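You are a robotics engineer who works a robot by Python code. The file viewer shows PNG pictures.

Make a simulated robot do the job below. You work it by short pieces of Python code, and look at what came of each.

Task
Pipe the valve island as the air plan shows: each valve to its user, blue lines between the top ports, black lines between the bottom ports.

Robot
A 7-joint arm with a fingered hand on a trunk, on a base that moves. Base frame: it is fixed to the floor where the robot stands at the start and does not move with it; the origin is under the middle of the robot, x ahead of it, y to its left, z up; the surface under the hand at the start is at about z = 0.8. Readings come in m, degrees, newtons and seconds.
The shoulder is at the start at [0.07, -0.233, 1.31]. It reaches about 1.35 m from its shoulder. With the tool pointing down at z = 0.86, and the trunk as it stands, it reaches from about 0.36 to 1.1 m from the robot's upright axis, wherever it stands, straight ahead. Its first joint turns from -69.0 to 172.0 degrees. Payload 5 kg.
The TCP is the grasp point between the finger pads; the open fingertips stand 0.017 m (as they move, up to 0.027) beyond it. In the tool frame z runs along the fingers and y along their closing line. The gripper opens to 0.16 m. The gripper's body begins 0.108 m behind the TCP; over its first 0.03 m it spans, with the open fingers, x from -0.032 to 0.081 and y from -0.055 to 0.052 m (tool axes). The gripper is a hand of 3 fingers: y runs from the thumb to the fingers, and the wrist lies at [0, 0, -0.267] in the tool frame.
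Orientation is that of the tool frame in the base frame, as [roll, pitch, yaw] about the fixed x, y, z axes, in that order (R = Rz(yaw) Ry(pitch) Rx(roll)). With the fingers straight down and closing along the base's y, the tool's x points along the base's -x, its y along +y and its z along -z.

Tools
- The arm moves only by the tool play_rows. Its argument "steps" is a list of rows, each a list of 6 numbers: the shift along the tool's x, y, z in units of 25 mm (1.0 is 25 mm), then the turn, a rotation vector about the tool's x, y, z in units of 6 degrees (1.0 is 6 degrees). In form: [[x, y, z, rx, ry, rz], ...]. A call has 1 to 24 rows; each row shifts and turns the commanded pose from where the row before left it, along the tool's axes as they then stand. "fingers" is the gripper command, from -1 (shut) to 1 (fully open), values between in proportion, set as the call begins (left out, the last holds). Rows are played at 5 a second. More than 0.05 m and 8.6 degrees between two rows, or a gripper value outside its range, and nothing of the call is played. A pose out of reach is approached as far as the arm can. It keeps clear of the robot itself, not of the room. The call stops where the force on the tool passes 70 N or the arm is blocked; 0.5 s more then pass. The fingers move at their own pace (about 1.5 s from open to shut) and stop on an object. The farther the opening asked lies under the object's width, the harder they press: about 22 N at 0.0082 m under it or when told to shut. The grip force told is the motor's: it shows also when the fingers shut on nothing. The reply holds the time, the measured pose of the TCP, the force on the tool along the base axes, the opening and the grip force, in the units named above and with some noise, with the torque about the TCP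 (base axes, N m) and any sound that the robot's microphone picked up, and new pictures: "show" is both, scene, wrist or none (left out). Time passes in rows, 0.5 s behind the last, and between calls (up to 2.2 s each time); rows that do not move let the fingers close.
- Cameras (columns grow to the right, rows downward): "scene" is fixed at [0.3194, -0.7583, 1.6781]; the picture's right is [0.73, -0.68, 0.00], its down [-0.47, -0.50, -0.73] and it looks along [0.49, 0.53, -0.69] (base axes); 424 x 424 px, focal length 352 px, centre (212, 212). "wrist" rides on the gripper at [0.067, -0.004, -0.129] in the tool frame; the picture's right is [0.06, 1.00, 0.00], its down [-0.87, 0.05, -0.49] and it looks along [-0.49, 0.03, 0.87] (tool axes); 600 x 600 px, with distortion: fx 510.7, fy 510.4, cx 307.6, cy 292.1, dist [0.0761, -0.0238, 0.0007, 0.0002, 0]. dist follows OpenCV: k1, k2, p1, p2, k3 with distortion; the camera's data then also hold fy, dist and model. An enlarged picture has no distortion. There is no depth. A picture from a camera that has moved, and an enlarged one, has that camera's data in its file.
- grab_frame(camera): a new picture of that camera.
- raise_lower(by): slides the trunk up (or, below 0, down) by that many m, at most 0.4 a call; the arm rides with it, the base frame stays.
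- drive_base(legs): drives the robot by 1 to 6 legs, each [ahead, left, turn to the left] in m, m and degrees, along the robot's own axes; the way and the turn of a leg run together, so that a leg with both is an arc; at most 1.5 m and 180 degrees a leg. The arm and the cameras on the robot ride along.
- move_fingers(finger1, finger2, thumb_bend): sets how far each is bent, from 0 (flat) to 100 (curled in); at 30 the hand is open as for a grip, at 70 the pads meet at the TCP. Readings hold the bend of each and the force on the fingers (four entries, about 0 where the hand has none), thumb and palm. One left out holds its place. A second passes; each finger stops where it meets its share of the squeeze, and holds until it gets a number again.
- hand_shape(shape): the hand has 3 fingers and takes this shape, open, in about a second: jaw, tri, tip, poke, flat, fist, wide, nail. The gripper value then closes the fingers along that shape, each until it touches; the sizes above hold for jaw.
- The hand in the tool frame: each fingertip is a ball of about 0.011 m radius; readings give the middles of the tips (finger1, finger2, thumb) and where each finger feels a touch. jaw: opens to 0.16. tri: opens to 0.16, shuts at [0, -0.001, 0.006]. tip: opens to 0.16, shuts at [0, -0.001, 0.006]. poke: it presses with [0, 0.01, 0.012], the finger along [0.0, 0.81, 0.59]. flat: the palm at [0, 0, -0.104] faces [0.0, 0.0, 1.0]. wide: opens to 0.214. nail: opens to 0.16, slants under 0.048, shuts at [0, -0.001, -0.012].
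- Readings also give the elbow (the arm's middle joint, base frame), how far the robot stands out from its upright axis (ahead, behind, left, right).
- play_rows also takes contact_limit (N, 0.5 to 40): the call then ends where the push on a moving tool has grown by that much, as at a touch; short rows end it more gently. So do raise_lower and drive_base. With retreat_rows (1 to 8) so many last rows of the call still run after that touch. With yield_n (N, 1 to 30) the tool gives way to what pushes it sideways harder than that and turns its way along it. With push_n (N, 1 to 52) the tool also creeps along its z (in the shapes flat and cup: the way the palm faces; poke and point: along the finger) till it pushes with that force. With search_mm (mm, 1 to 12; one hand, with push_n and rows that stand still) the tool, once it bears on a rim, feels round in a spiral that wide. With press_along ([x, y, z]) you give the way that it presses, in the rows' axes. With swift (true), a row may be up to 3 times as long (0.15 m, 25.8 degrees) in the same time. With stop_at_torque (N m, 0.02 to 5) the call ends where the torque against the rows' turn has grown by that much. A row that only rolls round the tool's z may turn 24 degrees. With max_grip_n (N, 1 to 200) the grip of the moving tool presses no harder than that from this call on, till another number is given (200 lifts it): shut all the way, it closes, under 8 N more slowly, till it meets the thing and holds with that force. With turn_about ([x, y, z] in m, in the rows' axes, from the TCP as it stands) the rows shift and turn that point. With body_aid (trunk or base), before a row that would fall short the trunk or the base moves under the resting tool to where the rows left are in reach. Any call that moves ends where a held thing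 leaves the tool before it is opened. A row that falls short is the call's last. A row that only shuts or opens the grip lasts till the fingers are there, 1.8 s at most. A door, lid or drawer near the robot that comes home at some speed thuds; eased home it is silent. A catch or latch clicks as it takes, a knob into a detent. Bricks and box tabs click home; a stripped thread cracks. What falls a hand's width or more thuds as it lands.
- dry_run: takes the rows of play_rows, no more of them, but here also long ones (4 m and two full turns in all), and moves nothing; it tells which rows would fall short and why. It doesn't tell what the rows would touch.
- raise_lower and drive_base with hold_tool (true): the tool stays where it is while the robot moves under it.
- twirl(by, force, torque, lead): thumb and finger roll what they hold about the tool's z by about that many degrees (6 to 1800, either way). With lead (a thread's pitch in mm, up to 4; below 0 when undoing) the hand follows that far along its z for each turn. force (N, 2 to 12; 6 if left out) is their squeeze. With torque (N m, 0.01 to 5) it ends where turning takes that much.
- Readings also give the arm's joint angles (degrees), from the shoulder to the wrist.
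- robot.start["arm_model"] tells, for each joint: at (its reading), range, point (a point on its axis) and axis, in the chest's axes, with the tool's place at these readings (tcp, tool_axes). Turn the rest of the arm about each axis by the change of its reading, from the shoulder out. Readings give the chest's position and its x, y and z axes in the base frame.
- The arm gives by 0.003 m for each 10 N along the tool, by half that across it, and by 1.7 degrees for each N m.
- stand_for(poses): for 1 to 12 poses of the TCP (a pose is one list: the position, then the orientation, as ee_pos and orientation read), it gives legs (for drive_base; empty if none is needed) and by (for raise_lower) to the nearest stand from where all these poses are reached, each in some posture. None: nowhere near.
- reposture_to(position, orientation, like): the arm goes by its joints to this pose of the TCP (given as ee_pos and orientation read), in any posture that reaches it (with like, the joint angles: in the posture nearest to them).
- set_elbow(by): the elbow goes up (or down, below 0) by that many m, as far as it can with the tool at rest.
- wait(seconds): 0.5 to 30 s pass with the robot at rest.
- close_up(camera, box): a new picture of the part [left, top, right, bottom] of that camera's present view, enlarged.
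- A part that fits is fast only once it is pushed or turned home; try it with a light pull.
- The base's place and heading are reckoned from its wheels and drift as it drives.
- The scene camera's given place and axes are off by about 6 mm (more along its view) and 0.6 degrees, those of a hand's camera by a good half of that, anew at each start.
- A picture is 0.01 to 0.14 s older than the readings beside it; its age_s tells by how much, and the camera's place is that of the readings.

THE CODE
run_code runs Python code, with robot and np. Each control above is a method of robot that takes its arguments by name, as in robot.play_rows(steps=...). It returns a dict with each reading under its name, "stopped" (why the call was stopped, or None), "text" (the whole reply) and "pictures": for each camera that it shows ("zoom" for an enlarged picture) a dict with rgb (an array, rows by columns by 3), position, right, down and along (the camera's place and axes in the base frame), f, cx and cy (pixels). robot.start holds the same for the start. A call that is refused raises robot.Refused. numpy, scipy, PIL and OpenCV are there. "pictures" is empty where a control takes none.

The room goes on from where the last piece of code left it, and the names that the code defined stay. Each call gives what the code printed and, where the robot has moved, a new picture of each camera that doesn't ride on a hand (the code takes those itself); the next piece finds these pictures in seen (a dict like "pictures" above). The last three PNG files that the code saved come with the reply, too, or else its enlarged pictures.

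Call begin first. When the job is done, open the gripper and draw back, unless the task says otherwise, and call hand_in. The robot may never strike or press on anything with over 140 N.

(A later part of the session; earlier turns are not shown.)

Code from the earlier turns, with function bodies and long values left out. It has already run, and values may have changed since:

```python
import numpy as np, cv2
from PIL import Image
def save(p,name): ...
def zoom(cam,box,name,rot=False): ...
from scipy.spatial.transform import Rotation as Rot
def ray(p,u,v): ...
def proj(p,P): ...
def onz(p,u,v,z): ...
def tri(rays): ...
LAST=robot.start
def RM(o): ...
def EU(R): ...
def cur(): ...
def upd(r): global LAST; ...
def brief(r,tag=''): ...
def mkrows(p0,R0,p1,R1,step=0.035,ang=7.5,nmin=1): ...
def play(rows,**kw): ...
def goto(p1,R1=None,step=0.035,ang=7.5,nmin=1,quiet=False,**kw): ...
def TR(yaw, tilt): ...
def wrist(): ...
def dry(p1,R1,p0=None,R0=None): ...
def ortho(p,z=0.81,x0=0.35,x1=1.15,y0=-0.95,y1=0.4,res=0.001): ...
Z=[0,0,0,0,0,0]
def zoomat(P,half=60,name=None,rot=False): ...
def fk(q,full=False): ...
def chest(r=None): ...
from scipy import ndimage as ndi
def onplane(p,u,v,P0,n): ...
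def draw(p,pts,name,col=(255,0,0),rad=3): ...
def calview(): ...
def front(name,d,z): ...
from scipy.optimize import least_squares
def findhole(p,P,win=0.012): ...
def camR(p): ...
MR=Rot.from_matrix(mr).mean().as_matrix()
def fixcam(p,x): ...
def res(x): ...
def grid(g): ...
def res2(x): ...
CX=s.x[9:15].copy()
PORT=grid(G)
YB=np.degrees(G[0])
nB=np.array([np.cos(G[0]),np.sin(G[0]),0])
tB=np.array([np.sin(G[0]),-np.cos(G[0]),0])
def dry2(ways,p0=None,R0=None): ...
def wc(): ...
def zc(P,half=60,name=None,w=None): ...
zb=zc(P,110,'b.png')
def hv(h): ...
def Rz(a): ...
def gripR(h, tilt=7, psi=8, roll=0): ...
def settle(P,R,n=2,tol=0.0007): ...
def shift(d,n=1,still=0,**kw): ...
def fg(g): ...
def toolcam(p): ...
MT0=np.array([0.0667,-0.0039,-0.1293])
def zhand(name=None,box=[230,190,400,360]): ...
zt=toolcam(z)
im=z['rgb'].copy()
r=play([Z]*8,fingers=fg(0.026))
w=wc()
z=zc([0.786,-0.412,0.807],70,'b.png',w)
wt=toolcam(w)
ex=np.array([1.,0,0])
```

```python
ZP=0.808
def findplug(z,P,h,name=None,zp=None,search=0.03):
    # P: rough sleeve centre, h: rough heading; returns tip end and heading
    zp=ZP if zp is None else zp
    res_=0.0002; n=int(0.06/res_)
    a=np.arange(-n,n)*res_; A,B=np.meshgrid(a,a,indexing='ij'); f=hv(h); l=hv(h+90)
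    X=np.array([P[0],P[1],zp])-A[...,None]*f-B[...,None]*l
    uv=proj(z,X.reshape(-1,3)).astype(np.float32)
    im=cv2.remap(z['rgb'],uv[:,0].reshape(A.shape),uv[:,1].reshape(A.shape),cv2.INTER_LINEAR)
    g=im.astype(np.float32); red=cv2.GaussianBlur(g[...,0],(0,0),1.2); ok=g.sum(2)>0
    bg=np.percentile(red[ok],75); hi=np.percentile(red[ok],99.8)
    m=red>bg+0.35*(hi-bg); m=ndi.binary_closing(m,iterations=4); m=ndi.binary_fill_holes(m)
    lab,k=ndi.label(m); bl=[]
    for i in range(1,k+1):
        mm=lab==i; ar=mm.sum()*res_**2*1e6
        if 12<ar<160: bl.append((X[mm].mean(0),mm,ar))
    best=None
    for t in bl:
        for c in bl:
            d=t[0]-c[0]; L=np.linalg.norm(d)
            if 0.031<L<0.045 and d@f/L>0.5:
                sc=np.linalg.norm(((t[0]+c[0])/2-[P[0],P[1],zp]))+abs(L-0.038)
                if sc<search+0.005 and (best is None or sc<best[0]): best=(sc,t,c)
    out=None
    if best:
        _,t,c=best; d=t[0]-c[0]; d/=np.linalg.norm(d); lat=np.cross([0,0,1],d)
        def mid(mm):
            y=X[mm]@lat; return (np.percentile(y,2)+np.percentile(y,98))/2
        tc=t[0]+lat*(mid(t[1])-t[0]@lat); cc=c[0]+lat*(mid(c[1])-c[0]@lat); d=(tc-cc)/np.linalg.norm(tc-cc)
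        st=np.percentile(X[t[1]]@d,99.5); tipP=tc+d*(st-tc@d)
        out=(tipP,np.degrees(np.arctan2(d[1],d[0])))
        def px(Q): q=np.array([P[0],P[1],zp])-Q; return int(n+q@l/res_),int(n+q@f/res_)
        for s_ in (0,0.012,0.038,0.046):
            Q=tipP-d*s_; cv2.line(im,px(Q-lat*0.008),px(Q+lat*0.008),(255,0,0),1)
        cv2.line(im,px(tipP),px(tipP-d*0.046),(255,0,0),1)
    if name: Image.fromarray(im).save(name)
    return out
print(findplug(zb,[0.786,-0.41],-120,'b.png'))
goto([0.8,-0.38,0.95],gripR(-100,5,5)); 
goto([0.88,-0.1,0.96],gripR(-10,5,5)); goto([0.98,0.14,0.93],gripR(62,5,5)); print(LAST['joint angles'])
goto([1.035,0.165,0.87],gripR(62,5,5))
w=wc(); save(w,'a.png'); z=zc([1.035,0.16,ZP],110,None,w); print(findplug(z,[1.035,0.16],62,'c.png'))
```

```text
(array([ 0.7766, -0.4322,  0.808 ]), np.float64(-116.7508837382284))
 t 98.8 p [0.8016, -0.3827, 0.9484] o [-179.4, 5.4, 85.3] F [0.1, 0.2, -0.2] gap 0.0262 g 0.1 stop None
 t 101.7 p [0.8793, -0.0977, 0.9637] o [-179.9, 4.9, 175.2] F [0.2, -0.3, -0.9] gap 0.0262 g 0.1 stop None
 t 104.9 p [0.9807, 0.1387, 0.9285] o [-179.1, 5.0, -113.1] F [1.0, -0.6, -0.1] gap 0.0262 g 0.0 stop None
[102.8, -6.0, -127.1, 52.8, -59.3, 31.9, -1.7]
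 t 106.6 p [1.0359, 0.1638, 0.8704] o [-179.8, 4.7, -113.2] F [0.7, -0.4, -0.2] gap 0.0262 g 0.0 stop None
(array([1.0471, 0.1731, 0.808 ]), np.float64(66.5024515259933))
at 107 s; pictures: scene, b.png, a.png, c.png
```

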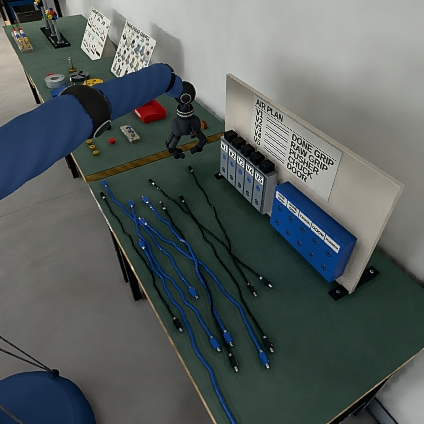

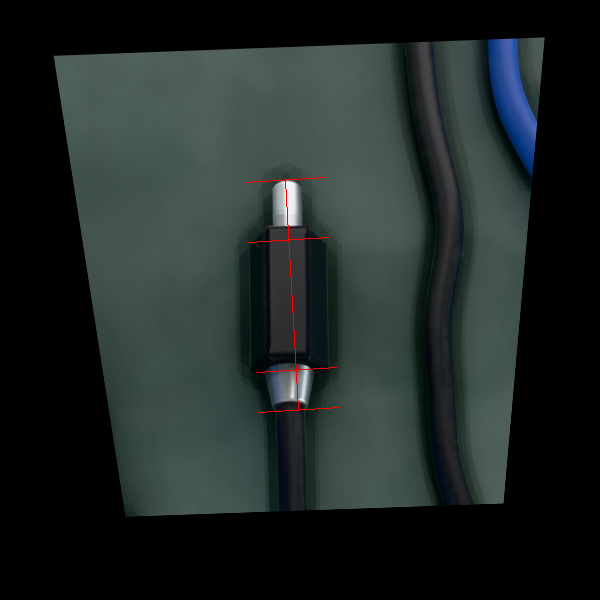

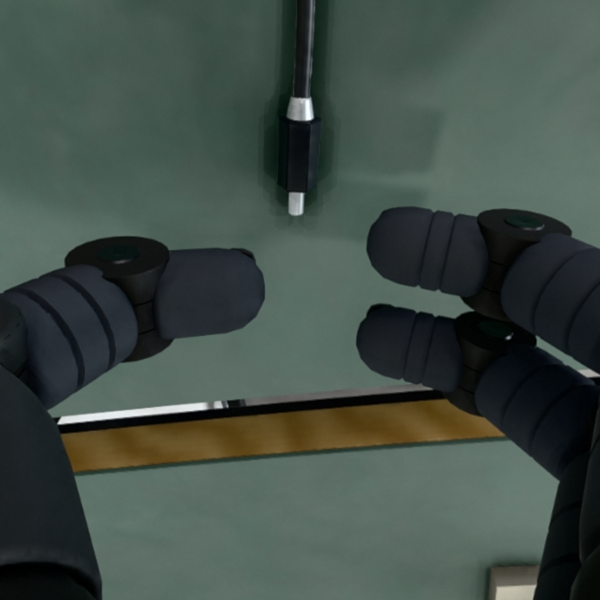

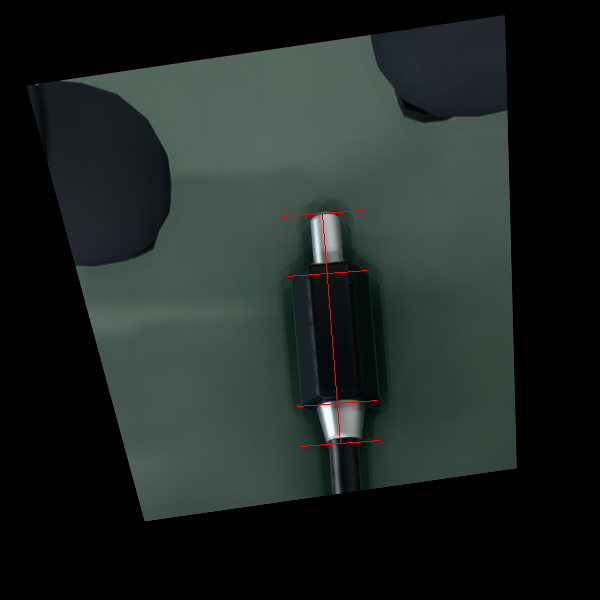

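```python
import inspect
tipP=np.array([1.0471,0.1731,0.808]); h=65.5
R=gripR(h,5,5); MN=np.array([-0.0075,0.0,-0.008])
M=tipP-hv(h)*0.030; P=M-R@MN; print(P)
goto(P+[0,0,0.016],R); settle(P+[0,0,0.016],R); brief(LAST)
r=shift([0,0,-0.018],9,contact_limit=3.5); print(r['text'])
save(wc(),'a.png')
```

```text
[1.0325 0.1394 0.7994]
 t 107.6 p [1.0321, 0.1405, 0.8128] o [-179.6, 5.1, -109.5] F [0.3, -0.2, 0.4] gap 0.0262 g 0.1 stop None
 t 108.7 p [1.0304, 0.1393, 0.8183] o [-179.2, 4.9, -109.0] F [-0.1, 0.3, -0.3] gap 0.0262 g 0.1 stop None
t: 110.8
ee_pos: [1.0299, 0.1404, 0.8003]
orientation: [-179.3, 5.1, -109.1]
ft_force: [0.1, 0.0, 1.5]
ft_torque: [-0.05, 0.04, 0.02]
finger_gap: 0.0262
grasp_force: 0.1
shape: nail
bend: [69.0, 69.0, 54.0]
finger forces: [1.3, 0.0, 0.0, 0.0, 0.0, 0.1]
fingertips: [[0.0146, 0.0228, -0.0123], [-0.0149, 0.0243, -0.012], [0.0, -0.0251, -0.0141]]
touch: [[0.0213, 0.0162, -0.0017], -, -]
joint angles: [89.4, -15.7, -140.9, 27.6, -52.8, 43.1, -10.5]
elbow: [0.6052, -0.0597, 1.2735]
joints allow a turn about the tool's z of: [190.0, -170.0]
trunk travel left (down, up): [-0.695, 0.245]
robot x, y, heading: [0.0029, 0.0009, 0.2]
stands out: [1.117, 0.28, 0.28, 0.319]
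chest position: [0.0079, -0.0015, 1.3041]
chest axes: [[1.0, 0.0, -0.0059], [0.0, 1.0, 0.0007], [0.0059, -0.0007, 1.0]]
at 111 s; pictures: scene, a.png
```

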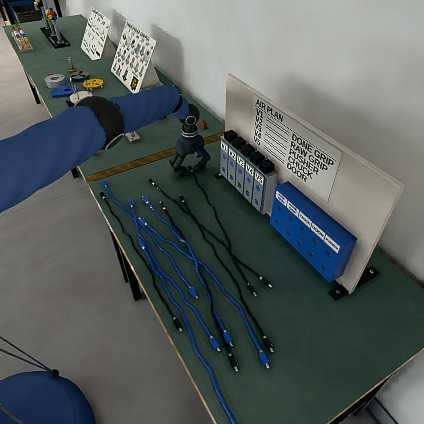

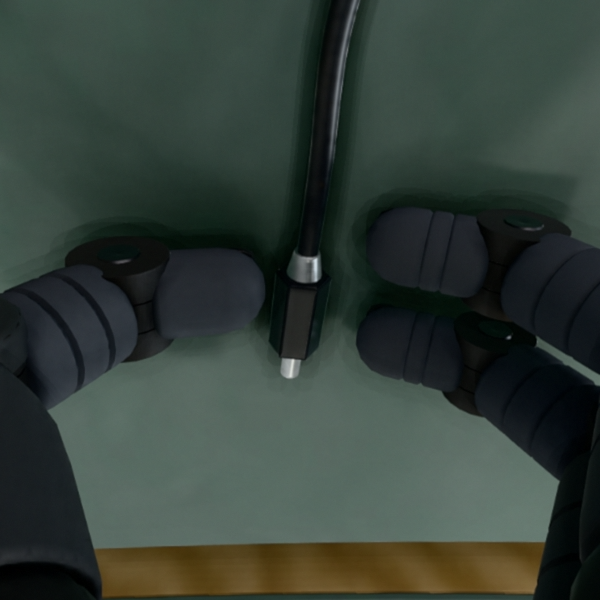

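```python
r=play([Z]*10,fingers=-1,max_grip_n=5,push_n=3); print(r['text'])
z=zhand('a.png',[215,220,405,410])
```

```text
t: 113.9
ee_pos: [1.0302, 0.1413, 0.7989]
orientation: [-179.2, 5.0, -109.0]
ft_force: [0.4, -0.2, 2.4]
mean force: [-0.28, -0.27, 3.17]
ft_torque: [-0.04, -0.04, -0.01]
finger_gap: 0.0051
grasp_force: 5.0
shape: nail
bend: [76.0, 73.0, 58.0]
finger forces: [1.1, 2.7, 0.0, 0.1, 5.8, 0.1]
fingertips: [[0.0146, 0.0065, -0.0125], [-0.0146, 0.0148, -0.0115], [0.0004, -0.0171, -0.0127]]
touch: [[0.0153, 0.0073, -0.0017], [-0.0146, 0.0058, -0.0065], [0.0013, -0.0105, -0.0076]]
joint angles: [89.3, -15.8, -141.3, 27.1, -52.6, 43.4, -10.5]
elbow: [0.6027, -0.054, 1.2687]
joints allow a turn about the tool's z of: [190.0, -170.0]
trunk travel left (down, up): [-0.695, 0.245]
robot x, y, heading: [0.0029, 0.0009, 0.2]
stands out: [1.114, 0.28, 0.28, 0.319]
chest position: [0.0076, -0.0015, 1.3041]
chest axes: [[1.0, 0.0, -0.0057], [0.0, 1.0, 0.0007], [0.0057, -0.0007, 1.0]]
at 114 s; pictures: scene, a.png
```

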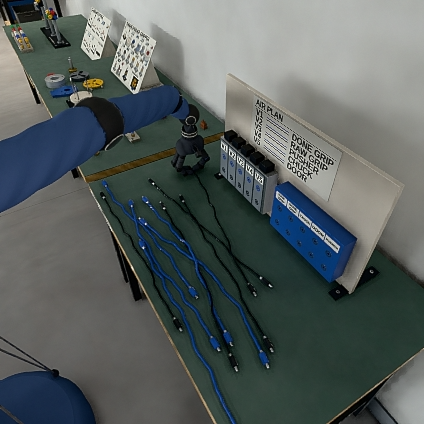

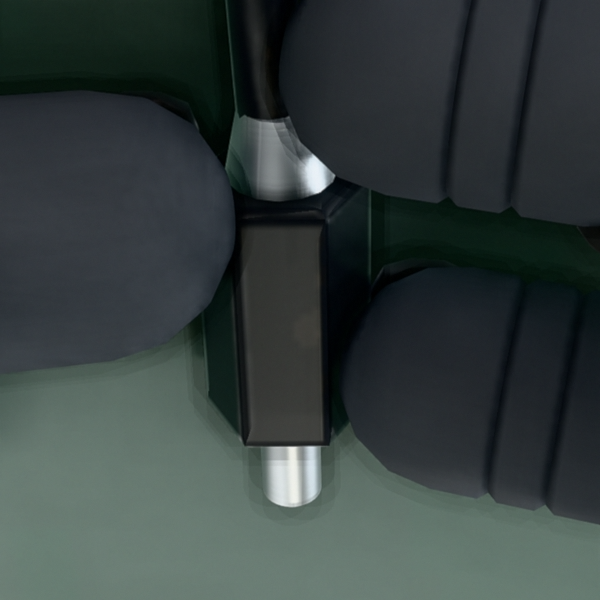

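```python
def st(r=None):
    r=r or LAST
    print('p',r['ee_pos'],'o',r['orientation'],'F',r.get('mean force',r['ft_force']),'g',r['grasp_force'],'ff',r['finger forces'],'tips',r['fingertips'],'touch',r.get('touch'),'stop',r['stopped'])
    for l in r['text'].split('\n'):
        if 'sound' in l or 'click' in l or 'short' in l or 'heard' in l: print('   >>',l)
r=shift([0,0,0.024],3,2); st(); za=zhand(None,[215,220,405,410])
r=play([Z]*5,fingers=-1,max_grip_n=12); st(); zb=zhand(None,[215,220,405,410])
Image.fromarray(np.hstack([za['rgb'],zb['rgb']])).save('a.png')
```

```text
p [1.0305, 0.1399, 0.8225] o [-179.2, 5.0, -109.0] F [0.18, 0.23, -0.32] g 4.9 ff [0.0, 2.2, 0.0, 0.1, 5.0, 0.1] tips [[0.0147, 0.0085, -0.0108], [-0.0145, 0.013, -0.0117], [0.0, -0.0174, -0.0129]] touch [None, [-0.0186, 0.0067, -0.0035], [0.0015, -0.0083, -0.0093]] stop None
p [1.0304, 0.14, 0.8227] o [-179.3, 5.0, -109.0] F [-0.06, -0.09, -0.14] g 12.3 ff [0.0, 5.5, 0.0, 0.0, 10.5, 0.0] tips [[0.0147, 0.0085, -0.0108], [-0.0145, 0.013, -0.0117], [0.0002, -0.0161, -0.0141]] touch [None, [-0.0174, 0.0054, -0.0049], [-0.0009, -0.0082, -0.0067]] stop None
at 119 s; pictures: scene, a.png
```

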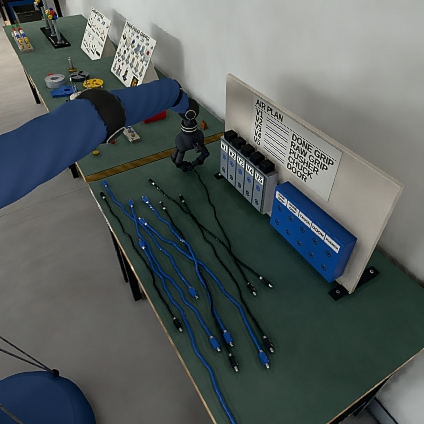

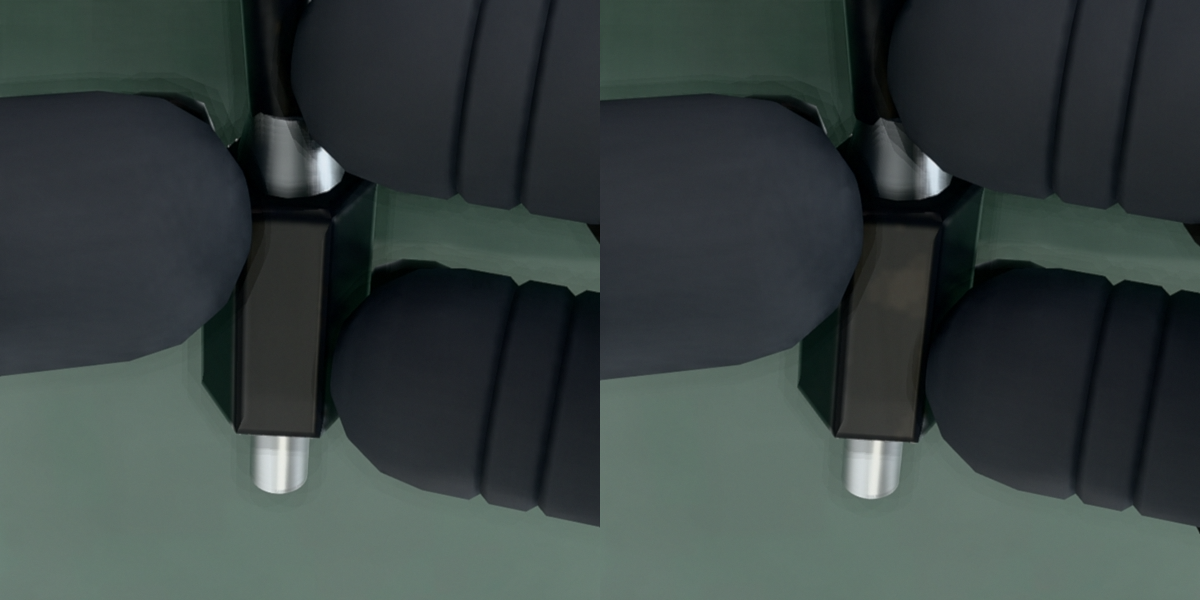

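```python
r=play([Z]*5,fingers=-1,max_grip_n=200); st()
r=shift([0,0,0.05],5,2); st()
HB=[245,235,365,395]
zb=zhand(None,[230,235,390,395]); 
def gam(im,g=0.55): return (255*(im/255.)**g).astype(np.uint8)
Image.fromarray(cv2.resize(gam(zb['rgb']),None,fx=2,fy=2,interpolation=cv2.INTER_CUBIC)).save('a.png')
u,v=proj(seen['scene'],np.array(LAST['ee_pos']))[0]
zs=robot.close_up(camera='scene',box=[int(u-30),int(v-30),int(u+30),int(v+30)])['pictures']['zoom']; Image.fromarray(gam(zs['rgb'],0.7)).save('b.png')
```

```text
p [1.0304, 0.1399, 0.8227] o [-179.3, 5.0, -109.0] F [-0.09, -0.17, -0.29] g 21.7 ff [0.0, 11.3, 0.1, 0.0, 20.6, 0.0] tips [[0.0152, 0.0055, -0.011], [-0.0145, 0.013, -0.0117], [0.0002, -0.0151, -0.0128]] touch [None, [-0.0178, 0.0048, -0.0037], [-0.003, -0.0074, -0.0057]] stop None
p [1.0309, 0.1399, 0.8731] o [-179.3, 5.1, -109.0] F [-0.12, -0.16, 0.11] g 21.8 ff [0.0, 11.2, 0.0, 0.0, 21.0, 0.1] tips [[0.0152, 0.0055, -0.011], [-0.0145, 0.013, -0.0117], [0.0002, -0.0151, -0.0128]] touch [None, [-0.0187, 0.0055, -0.0036], [-0.0033, -0.0068, -0.0059]] stop None
at 126 s; pictures: scene, a.png, b.png
```

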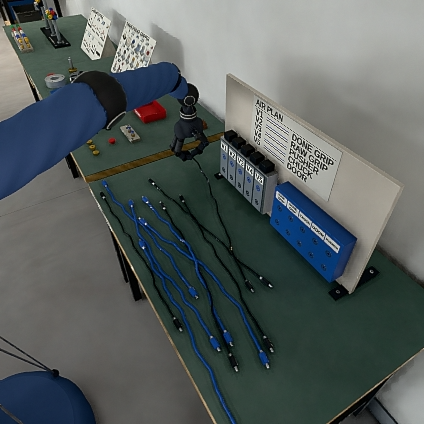

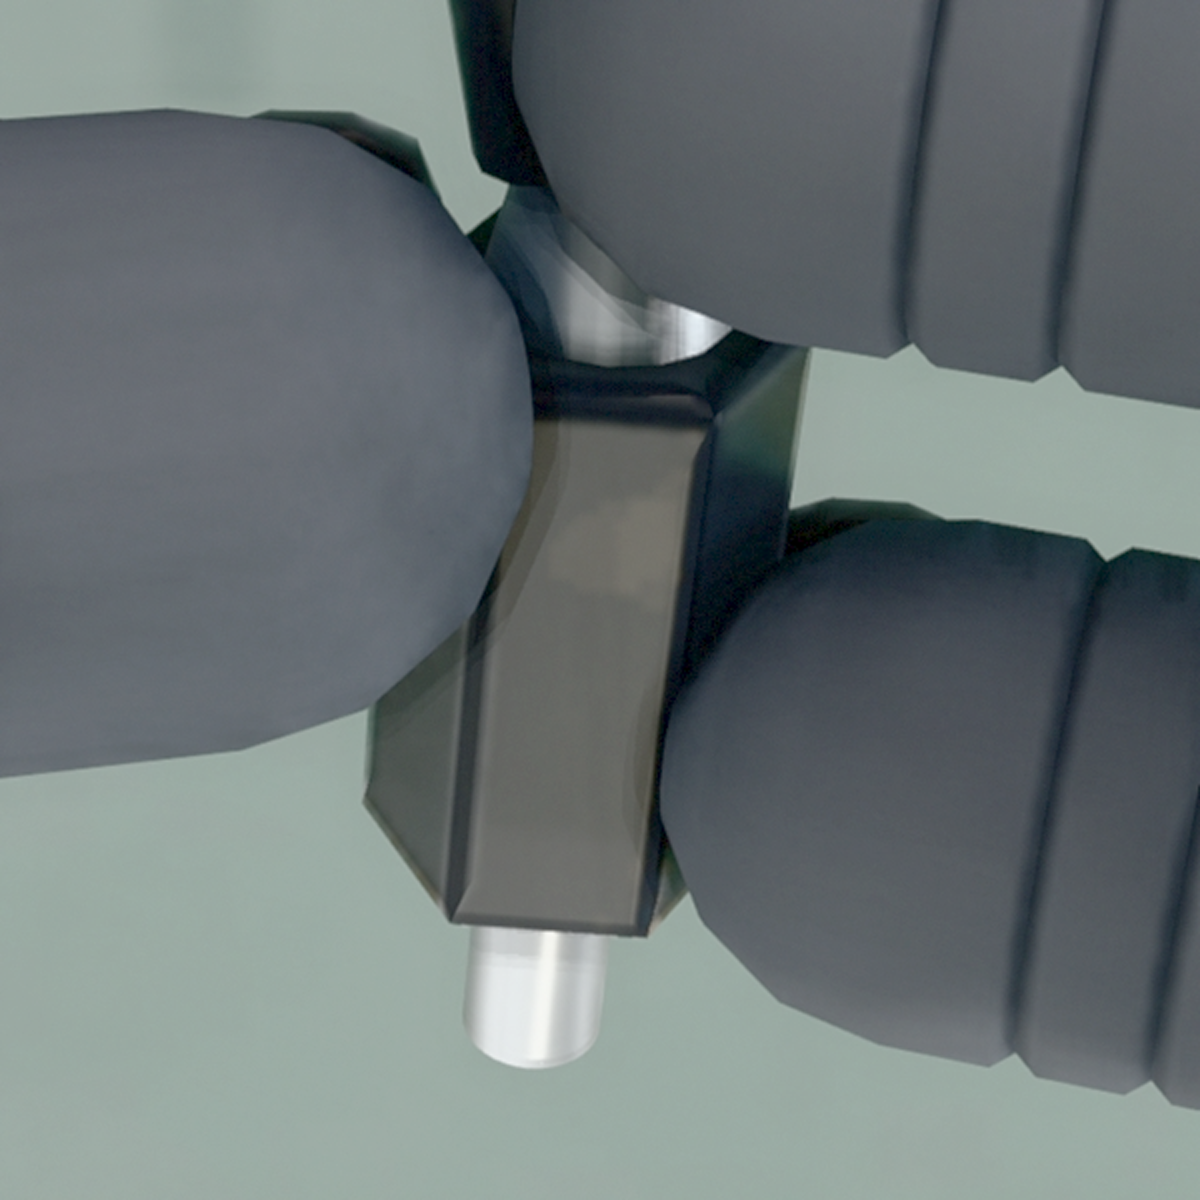

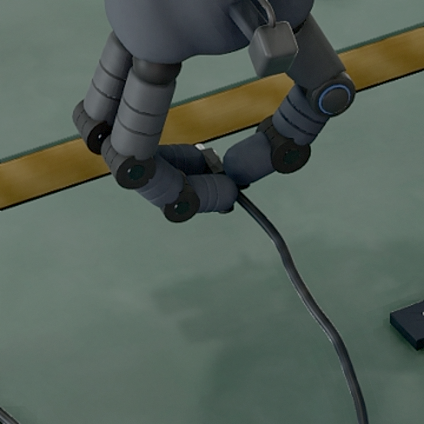

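```python
def plugR(x): # x: tip(3), yaw, pitch, roll (deg) in the tool frame; columns forward,left,up
    return np.diag([-1.,1,-1])@Rot.from_euler('ZYX',[x[3],-x[4],x[5]],degrees=True).as_matrix()
HR=0.008; L0=0.012; L1=0.038
def ppt(x,s,l,u): return x[:3]+plugR(x)@np.array([-s,l,u])
MODEL={'tfl':(L0,-HR/2,HR*.866),'tfr':(L0,HR/2,HR*.866),'trl':(L1,-HR/2,HR*.866),'trr':(L1,HR/2,HR*.866),'sfl':(L0,-HR,0),'sfr':(L0,HR,0),'srl':(L1,-HR,0),'srr':(L1,HR,0),'end':(0.0003,0,0.0026)}
def fitplug(zt,obs,width=None):
    def rs(x):
        o=[proj(zt,ppt(x,*MODEL[k]))[0]-np.array(v) for k,v in obs.items()]
        return np.concatenate(o)
    s=least_squares(rs,[-0.038,-0.002,-0.003,0,-5,0],x_scale=[.001]*3+[1]*3)
    return s.x,np.abs(s.fun).max()
print(fitplug(toolcam(zb),{k:np.array(v)/2 for k,v in dict(tfl=(450,922),tfr=(649,936),trr=(714,412),sfl=(364,798),srr=(810,345),end=(533,1068)).items()}))
print(fitplug(toolcam(z),dict(tfl=(240,445),tfr=(330,445),trr=(327,220),sfl=(207,393),srr=(371,188),end=(291,507))))
```

```text
(array([-0.0409, -0.0013,  0.0055, -2.1212, -3.553 ,  1.7272]), np.float64(5.011246786561401))
(array([-0.0393,  0.0007,  0.0024,  3.8189, -3.7324,  3.8127]), np.float64(5.062721502635441))
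at 126 s; pictures: none, as the robot has not moved
```

```python
INH=np.array([-0.035,-0.0015,-0.002,-2,-4.5,0])
def toolfor(port,d,roll=0,inh=None,off=(0,0)):
    inh=INH if inh is None else inh
    Rw=Rz(YB)@Rot.from_euler('x',roll,degrees=True).as_matrix()
    R=Rw@plugR(np.r_[inh[:5],0]).T
    T=PORT[port]-nB*d+tB*off[0]+np.array([0,0,off[1]])
    return T-R@inh[:3],R
goto([0.94,0.08,0.89],gripR(50,5,5),step=0.025)
goto([0.90,-0.05,0.89],gripR(0,5,5),step=0.025,ang=6)
P,R=toolfor('V5b',0.03)
goto(P-nB*0.03,R,step=0.025); goto(P,R,step=0.015); play([Z]*2); st()
w=wrist(); save(w,'a.png'); zb=zhand('b.png',[215,300,385,470])
```

```text
t 128.6 p [0.9376, 0.0803, 0.8907] o [-179.5, 4.6, -124.9] F [-0.2, -0.4, 1.0] gap 0.0006 g 22.1 stop None
 t 131.6 p [0.9023, -0.0496, 0.8904] o [-179.9, 5.0, -175.2] F [-0.5, 0.1, -0.4] gap 0.0005 g 21.5 stop None
 t 133.7 p [0.9297, -0.1947, 0.8684] o [-179.9, 4.4, 169.6] F [0.0, 0.5, 0.1] gap 0.0005 g 21.9 stop None
 t 134.9 p [0.9589, -0.2023, 0.8683] o [-179.7, 4.6, 169.7] F [0.4, 0.6, 0.1] gap 0.0005 g 21.7 stop None
p [0.9602, -0.2019, 0.8677] o [-179.7, 4.7, 169.7] F [-0.12, 0.49, 0.03] g 21.6 ff [0.0, 12.6, 0.0, 0.0, 22.7, 0.1] tips [[0.0152, 0.0055, -0.011], [-0.0145, 0.013, -0.0117], [-0.0009, -0.0143, -0.0139]] touch [None, [-0.0173, 0.0046, -0.0048], [-0.0031, -0.0068, -0.0057]] stop None
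at 136 s; pictures: scene, a.png, b.png
```

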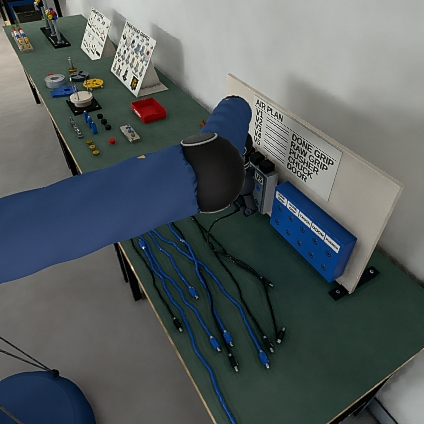

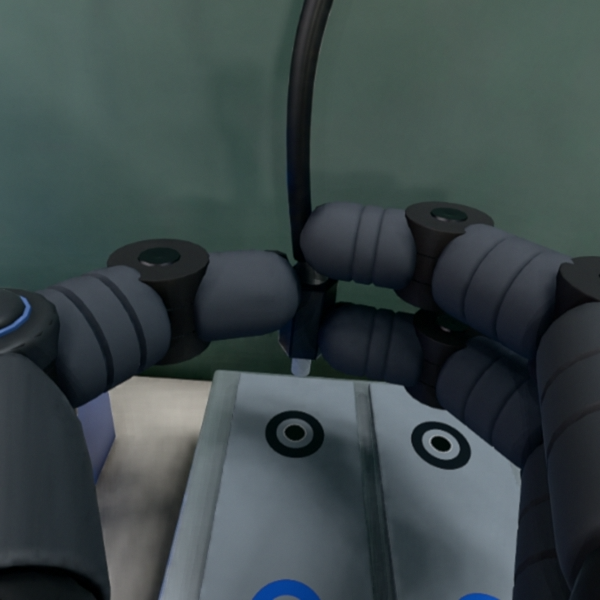

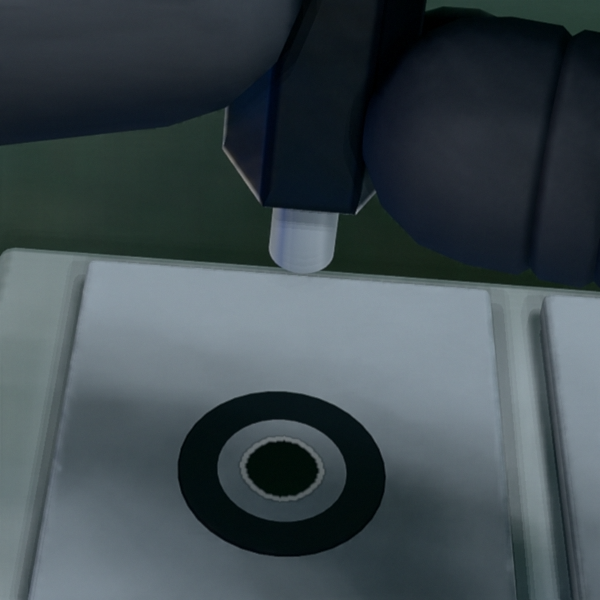

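```python
def boardoff(w,verbose=True,prior=0.0015):
    # shift of the port grid as this picture sees it
    ob=[]
    for n,P in PORT.items():
        if n in USED: continue
        if (P-w['position'])@w['along']<0.05: continue
        b=findhole(w,P,0.006)
        if b and b[0]<20: ob.append((n,b[1]))
    if not ob: return None
    def rs(d): return np.concatenate([(proj(w,PORT[n]+d)[0]-uv)/0.15 for n,uv in ob]+[d/prior])
    s=least_squares(rs,np.zeros(3),x_scale=0.001)
    if verbose: print('holes',[o[0] for o in ob],'off mm (in,right,up)',np.array([s.x@nB,s.x@tB,s.x[2]])*1000,'res',np.abs(s.fun[:-3]).max()*0.15)
    return s.x
USED=set()
def toolpose(w): # tool pose that goes with a corrected wrist picture
    t=toolcam(w); Rt=camR(w)@camR(t).T; return w['position']-Rt@t['position'],Rt
def tipfrom(z,u,v,ztool):
    o,d=ray(toolcam(z),u,v); return o+d*(ztool-o[2])/d[2]
w=wc(); d=boardoff(w); pt,Rt=toolpose(w); print(pt,LAST['ee_pos'])
tt=tipfrom(zb,301,254,-0.002); print(tt)
e=PORT['V5b']+d-(pt+Rt@tt); print('in,right,up',e@nB,e@tB,e[2])
INH[:3]=tt
r=shift(e-nB*0.005,4,3,contact_limit=4); st()
zb=zhand('b.png',[245,325,355,435]); w=wc(); d=boardoff(w); pt,Rt=toolpose(w)
if d is not None: e=PORT['V5b']+d-(pt+Rt@tt); print('in,right,up',e@nB,e@tB,e[2])
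```

```text
holes ['V4b', 'V5b'] off mm (in,right,up) [ 0.2583 -0.5749 -1.4352] res 0.11136541994483197
[ 0.9606 -0.2023  0.8687] [0.9602, -0.2019, 0.8677]
[-0.0345 -0.0016 -0.002 ]
in,right,up 0.0299649454462746 -0.00040229611150910665 -0.0011894571647401708
p [0.985, -0.208, 0.8674] o [-179.7, 4.7, 169.7] F [-0.04, -0.08, -0.05] g 22.5 ff [0.0, 12.4, 0.0, 0.0, 22.4, 0.0] tips [[0.0152, 0.0055, -0.011], [-0.0145, 0.013, -0.0117], [-0.0009, -0.0143, -0.0139]] touch [None, [-0.0152, 0.0044, -0.0054], [-0.0026, -0.007, -0.0069]] stop None
at 142 s; pictures: scene, b.png
```

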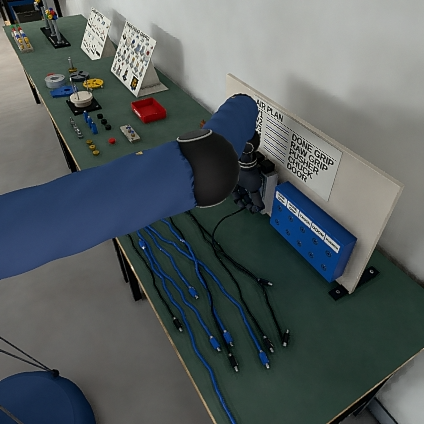

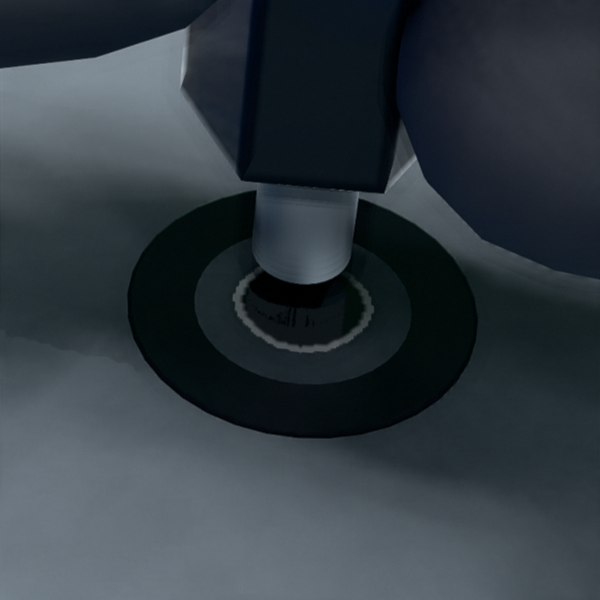

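```python
p00=cur()[0]
r=shift(nB*0.010,10,0,contact_limit=3); st(); print((cur()[0]-p00)@nB)
r=play([Z]*3); st()
zb=zhand('b.png',[245,315,355,425])
```

```text
p [0.9864, -0.2079, 0.8683] o [-179.7, 4.7, 169.7] F [-0.7, 0.5, 0.7] g 22.0 ff [0.0, 12.1, 0.0, 0.1, 23.4, 0.0] tips [[0.0154, 0.0063, -0.01], [-0.0145, 0.013, -0.0117], [-0.0009, -0.0143, -0.0139]] touch [None, [-0.0153, 0.0049, -0.0055], [-0.0013, -0.0067, -0.0067]] stop stopped in row 4: the force on the tool changed by as much as was asked; the commanded pose now lies on the row's line, as far along as the tool got
0.0013466580584375017
p [0.986, -0.208, 0.8679] o [-179.7, 4.7, 169.7] F [0.23, 0.16, -0.11] g 22.3 ff [0.0, 12.7, 0.0, 0.1, 22.7, 0.0] tips [[0.0154, 0.0063, -0.01], [-0.0145, 0.013, -0.0117], [-0.0009, -0.0143, -0.0139]] touch [None, [-0.0156, 0.0053, -0.0046], [-0.0017, -0.0074, -0.0074]] stop None
at 146 s; pictures: scene, b.png
```

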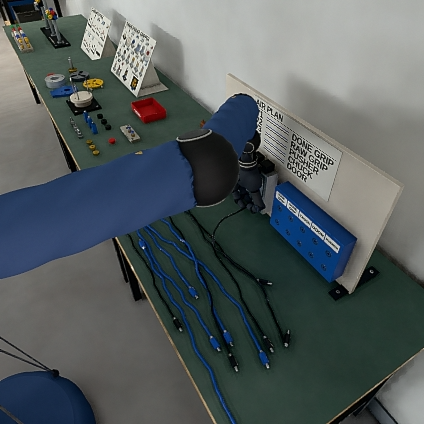

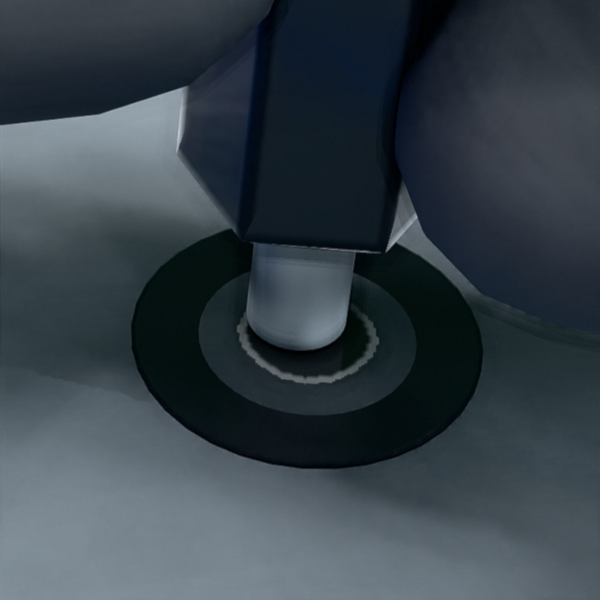

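```python
def FB(r=None):
    r=r or LAST; F=np.array(r.get('mean force',r['ft_force'])); return np.array([F@nB,F@tB,F[2]])
def snd(r):
    return [l for l in r['text'].split('\n') if any(k in l for k in ('sound','click','heard','thud','microphone'))]
r=shift(-tB*0.0006+np.array([0,0,0.0013]),1,2)
ims=[]
for i in range(8):
    r=shift(nB*0.001,1,3); print(i,np.round((cur()[0]-p00)@nB*1000,1),FB(),r['finger forces'],snd(r))
    if i%2==1 or FB()[0]<-4: ims.append(zhand(None,[245,305,355,415])['rgb'])
    if FB()[0]<-4: break
Image.fromarray(gam(np.hstack(ims),0.7)).save('a.png')
```

```text
0 3.1 [-0.4215 -0.1027 -0.09  ] [0.0, 11.4, 0.1, 0.0, 22.8, 0.1] []
1 2.9 [-0.7159  0.0024 -0.91  ] [0.0, 11.1, 0.0, 0.1, 23.1, 0.1] []
2 4.3 [-2.5864  0.3893 -1.02  ] [0.1, 11.2, 0.0, 0.0, 23.6, 0.0] []
3 4.9 [-4.0236  0.6511 -0.92  ] [0.0, 11.1, 0.0, 0.0, 23.7, 0.0] []
at 153 s; pictures: scene, a.png
```

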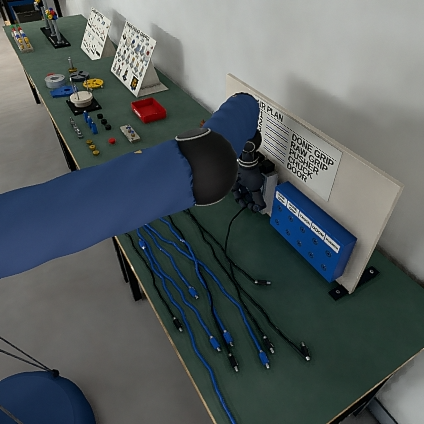

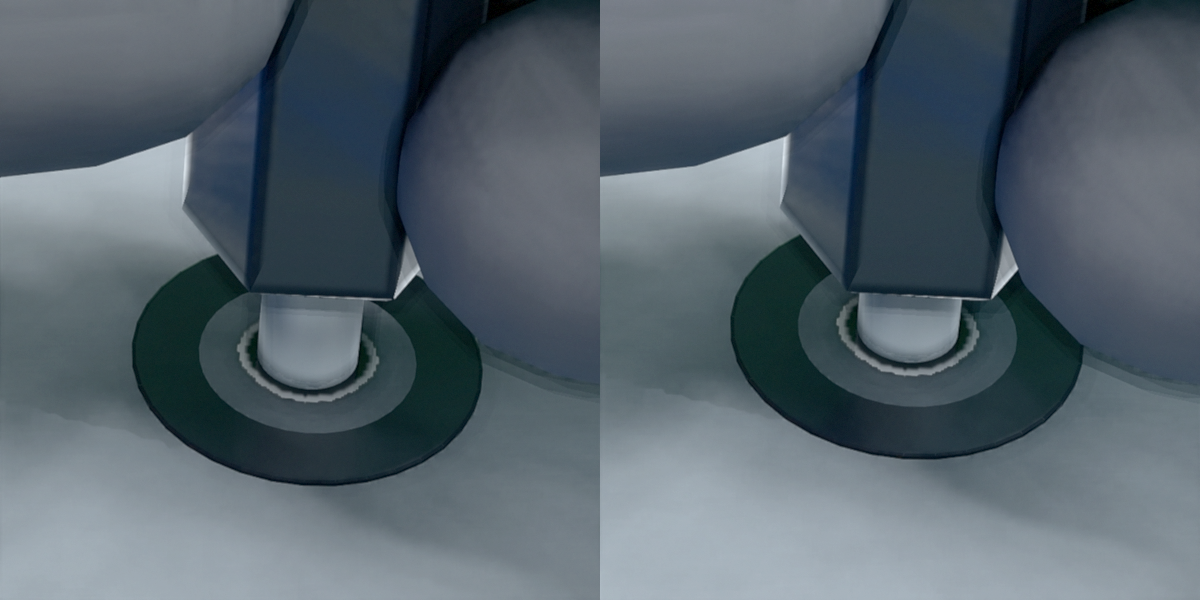

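```python
ims=[]
for i in range(14):
    r=shift(nB*0.001,1,2); print(i,np.round((cur()[0]-p00)@nB*1000,1),FB(),r['ft_torque'],r['finger forces'],r['touch'][1],snd(r))
    if i%3==2 or FB()[0]<-18 or snd(r): ims.append(zhand(None,[245,295,355,405])['rgb'])
    if FB()[0]<-18 or snd(r): break
Image.fromarray(gam(np.hstack(ims[-3:]),0.7)).save('a.png'); print(r['text'])
```

```text
0 6.0 [-3.6276  0.8719 -0.62  ] [-0.02, 0.0, 0.0] [0.1, 11.0, 0.1, 0.0, 23.8, 0.1] [-0.0172, 0.0047, -0.0046] []
1 8.1 [-4.8329  0.9297 -1.03  ] [-0.03, -0.04, -0.03] [0.0, 11.2, 0.1, 0.1, 23.9, 0.1] [-0.018, 0.0052, -0.0043] []
2 8.3 [-6.1939  0.3664 -0.05  ] [-0.01, -0.03, -0.01] [0.1, 11.2, 0.1, 0.0, 23.5, 0.0] [-0.0179, 0.0052, -0.0031] []
3 8.3 [-6.8774  0.6585  0.72  ] [-0.03, -0.09, -0.01] [0.1, 10.9, 0.1, 0.1, 23.6, 0.1] [-0.0164, 0.0044, -0.0038] []
4 9.8 [-9.4963  0.2873  0.55  ] [-0.04, -0.09, 0.03] [0.0, 11.9, 0.0, 0.1, 23.3, 0.1] [-0.0179, 0.0045, -0.004] []
5 9.8 [-11.5104   0.7669   1.47  ] [-0.02, -0.12, -0.03] [0.0, 11.7, 0.0, 0.1, 24.0, 0.1] [-0.0155, 0.0045, -0.0051] []
6 11.9 [-9.3044  1.3099  1.71  ] [-0.02, -0.11, -0.04] [0.0, 11.4, 0.0, 0.1, 24.5, 0.0] [-0.0151, 0.0055, -0.0047] []
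7 11.5 [-9.0914  1.4887  0.31  ] [0.01, -0.04, -0.09] [0.0, 11.4, 0.0, 0.0, 24.9, 0.0] [-0.0157, 0.0052, -0.0049] ['heard: snap']
t: 158.9
ee_pos: [0.9965, -0.2091, 0.8697]
orientation: [-179.6, 4.6, 169.6]
ft_force: [-8.0, 0.4, 1.0]
mean force: [-9.2, 0.48, 0.31]
ft_torque: [0.01, -0.04, -0.09]
finger_gap: 0.0003
grasp_force: 22.2
shape: nail
bend: [75.0, 73.0, 59.0]
finger forces: [0.0, 11.4, 0.0, 0.0, 24.9, 0.0]
fingertips: [[0.0154, 0.0062, -0.0105], [-0.0159, 0.0128, -0.0116], [-0.0009, -0.0143, -0.0139]]
touch: [-, [-0.0157, 0.0052, -0.0049], [-0.0016, -0.0065, -0.0058]]
joint angles: [96.0, 21.5, -113.9, 62.4, -70.5, 10.6, 52.9]
elbow: [0.6017, -0.4068, 1.3401]
joints allow a turn about the tool's z of: [120.0, -240.0]
trunk travel left (down, up): [-0.691, 0.249]
robot x, y, heading: [0.0029, 0.0009, 0.2]
stands out: [1.037, 0.28, 0.28, 0.511]
chest position: [0.0073, -0.0044, 1.3003]
chest axes: [[1.0, 0.0, -0.0051], [0.0, 1.0, 0.0031], [0.0051, -0.0031, 1.0]]
heard: snap
at 159 s; pictures: scene, a.png
```

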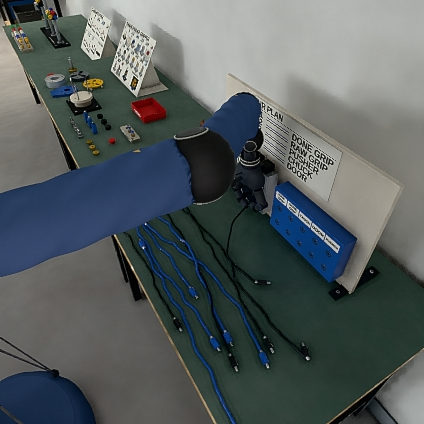

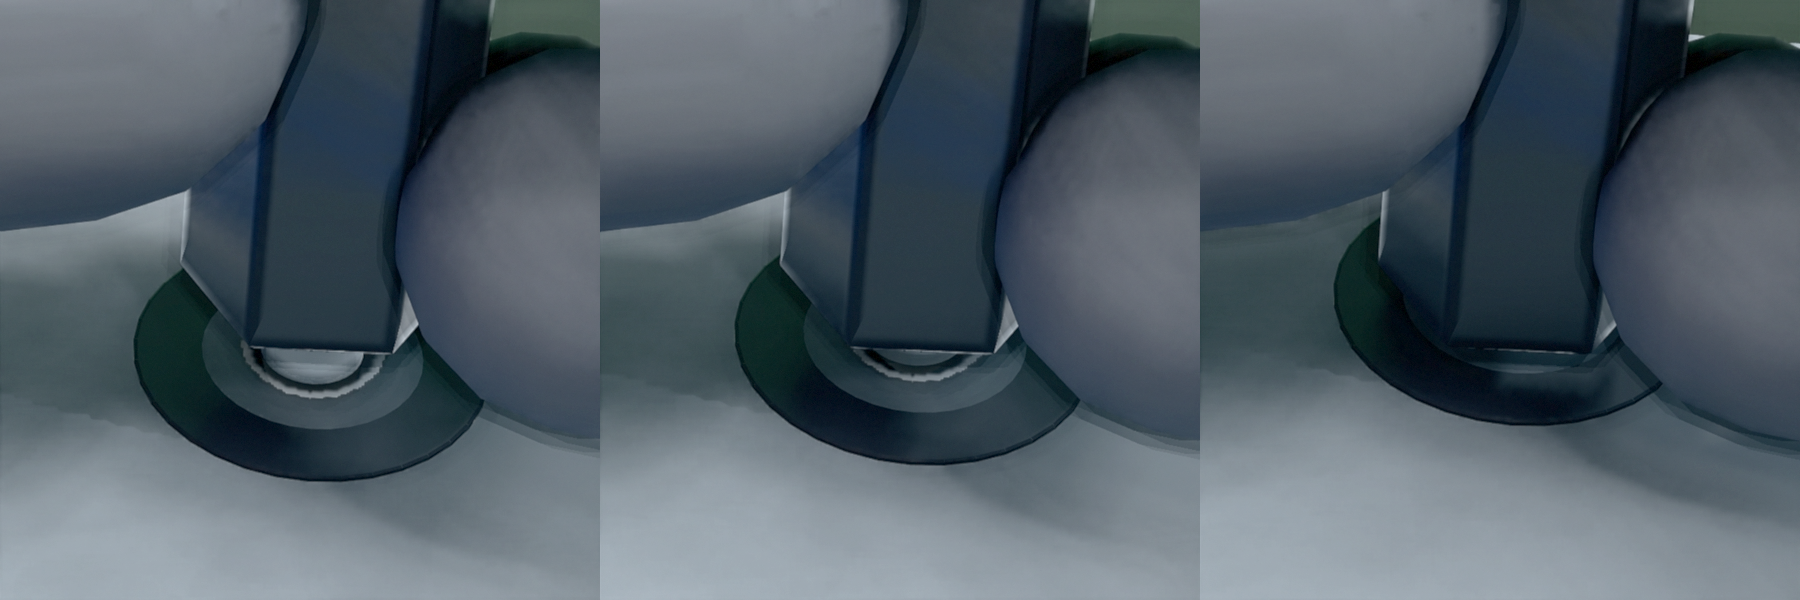

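```python
ims=[]
for i in range(8):
    r=shift(nB*0.001,1,2); print(i,np.round((cur()[0]-p00)@nB*1000,1),FB(),r['ft_torque'],r['finger forces'],r['touch'][1],snd(r))
    ims.append(zhand(None,[245,295,355,405])['rgb'])
    if FB()[0]<-18: break
ims=[ims[0],ims[-1]]
for i in range(14):
    r=shift(-nB*0.001,1,2); print('pull',i,np.round((cur()[0]-p00)@nB*1000,1),FB(),r['finger forces'],snd(r))
    if FB()[0]>5: break
ims.append(zhand(None,[245,295,355,405])['rgb'])
Image.fromarray(gam(np.hstack(ims[-3:]),0.7)).save('a.png')
```

```text
0 11.8 [-8.583   1.2858 -0.53  ] [-0.03, -0.09, -0.1] [0.0, 11.5, 0.0, 0.0, 25.6, 0.0] [-0.0162, 0.005, -0.0051] []
1 13.9 [-10.7777   1.641   -0.49  ] [0.01, -0.02, -0.04] [0.0, 12.1, 0.1, 0.0, 25.7, 0.0] [-0.0151, 0.0053, -0.0049] []
2 14.0 [-13.603   1.591  -0.25 ] [0.03, -0.05, -0.05] [0.1, 12.1, 0.0, 0.0, 25.7, 0.0] [-0.0158, 0.0052, -0.0048] []
3 14.0 [-13.7486   1.9093  -0.21  ] [0.0, -0.03, -0.04] [0.1, 12.1, 0.0, 0.0, 25.8, 0.1] [-0.0158, 0.0053, -0.005] []
4 14.2 [-17.9792   2.2677   0.58  ] [-0.01, -0.09, -0.09] [0.0, 12.2, 0.1, 0.0, 26.9, 0.0] [-0.0174, 0.005, -0.0053] []
5 14.3 [-21.0185   2.551    0.73  ] [0.0, -0.06, -0.07] [0.1, 12.8, 0.0, 0.0, 27.3, 0.0] [-0.017, 0.0059, -0.0046] []
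pull 0 14.3 [-19.0474   1.9682   0.77  ] [0.0, 12.8, 0.0, 0.0, 26.9, 0.0] []
pull 1 14.3 [-15.0334   1.79     2.21  ] [0.0, 12.9, 0.0, 0.0, 26.8, 0.0] []
pull 2 14.3 [-14.9749   1.5418   1.58  ] [0.0, 12.8, 0.0, 0.1, 26.8, 0.0] []
pull 3 14.2 [-10.0147   1.2906   2.11  ] [0.0, 12.6, 0.1, 0.0, 26.4, 0.0] []
pull 4 14.2 [-6.168   1.4251  1.3   ] [0.1, 12.5, 0.0, 0.1, 26.3, 0.0] []
pull 5 13.9 [-1.2503  1.2139  1.38  ] [0.0, 11.0, 0.1, 0.0, 24.6, 0.0] []
pull 6 13.8 [0.9596 1.8686 1.89  ] [0.0, 11.5, 0.0, 0.1, 25.6, 0.0] []
pull 7 13.5 [3.7979 2.4479 1.71  ] [0.0, 11.0, 0.1, 0.1, 25.5, 0.1] []
pull 8 12.3 [ 7.9171  1.7658 -0.37  ] [0.0, 11.0, 0.0, 0.0, 24.4, 0.0] []
at 170 s; pictures: scene, a.png
```

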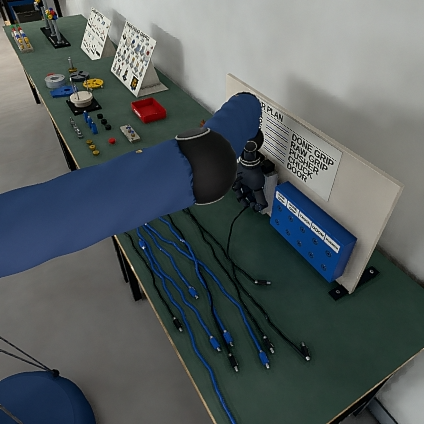

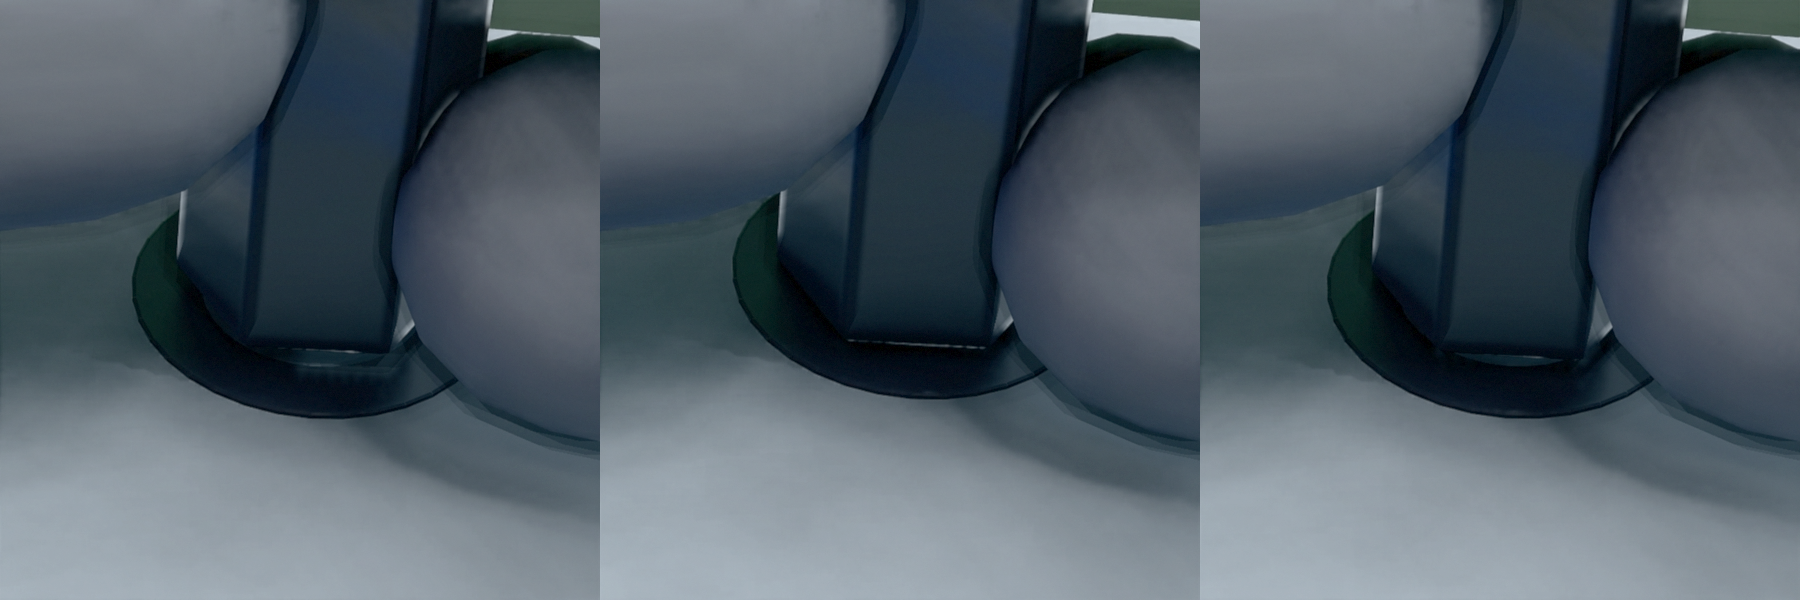

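```python
def pushhome(fmax=18,n=16,verbose=False):
    log=[];sn=[]
    for i in range(n):
        r=shift(nB*0.001,1,2); log.append(round(FB()[0],1)); sn+=snd(r)
        if FB()[0]<-fmax or r['stopped']: break
    print('push',log,sn,FB()); return sn
def unload():
    for i in range(5):
        F=FB()
        if abs(F[0])<2.0 and np.hypot(F[1],F[2])<2: break
        d=nB*F[0]*0.00024+tB*F[1]*0.00015+np.array([0,0,F[2]*0.0002])
        r=shift(d,1,3)
    print('unloaded',FB())
pushhome(); unload(); a=zhand(None,[245,295,355,405])['rgb']
r=play([Z]*6,fingers=fg(0.026)); st(); b=zhand(None,[245,295,355,405])['rgb']
r=shift(np.array([0,0,0.04])-nB*0.01,4,1); st()
USED.add('V5b')
r=shift(-nB*0.05+np.array([0,0,0.02]),3,1)
Image.fromarray(gam(np.hstack([a,b]),0.7)).save('a.png'); w=wc(); save(w,'b.png'); z=zc(PORT['V5b']-nB*0.02,70,'c.png')
```

```text
push [np.float64(7.3), np.float64(2.8), np.float64(-1.1), np.float64(-5.2), np.float64(-6.6), np.float64(-10.1), np.float64(-15.5), np.float64(-16.4), np.float64(-19.1)] [] [-19.0778   1.4528   0.17  ]
unloaded [ 0.2305  0.6355 -0.11  ]
p [0.9989, -0.2084, 0.8689] o [-179.7, 4.6, 169.7] F [0.2, -0.33, -0.1] g 0.0 ff [0.0, 0.0, 0.0, 0.1, 0.1, 0.0] tips [[0.0147, 0.0244, -0.0111], [-0.0146, 0.0239, -0.0119], [0.0, -0.0251, -0.0131]] touch None stop None
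p [0.9885, -0.208, 0.9079] o [-179.7, 4.6, 169.7] F [-0.1, -0.2, -0.5] g 0.0 ff [0.0, 0.0, 0.1, 0.1, 0.0, 0.1] tips [[0.0147, 0.0244, -0.0111], [-0.0146, 0.0239, -0.0119], [0.0, -0.0251, -0.0131]] touch None stop None
at 184 s; pictures: scene, a.png, b.png, c.png
```

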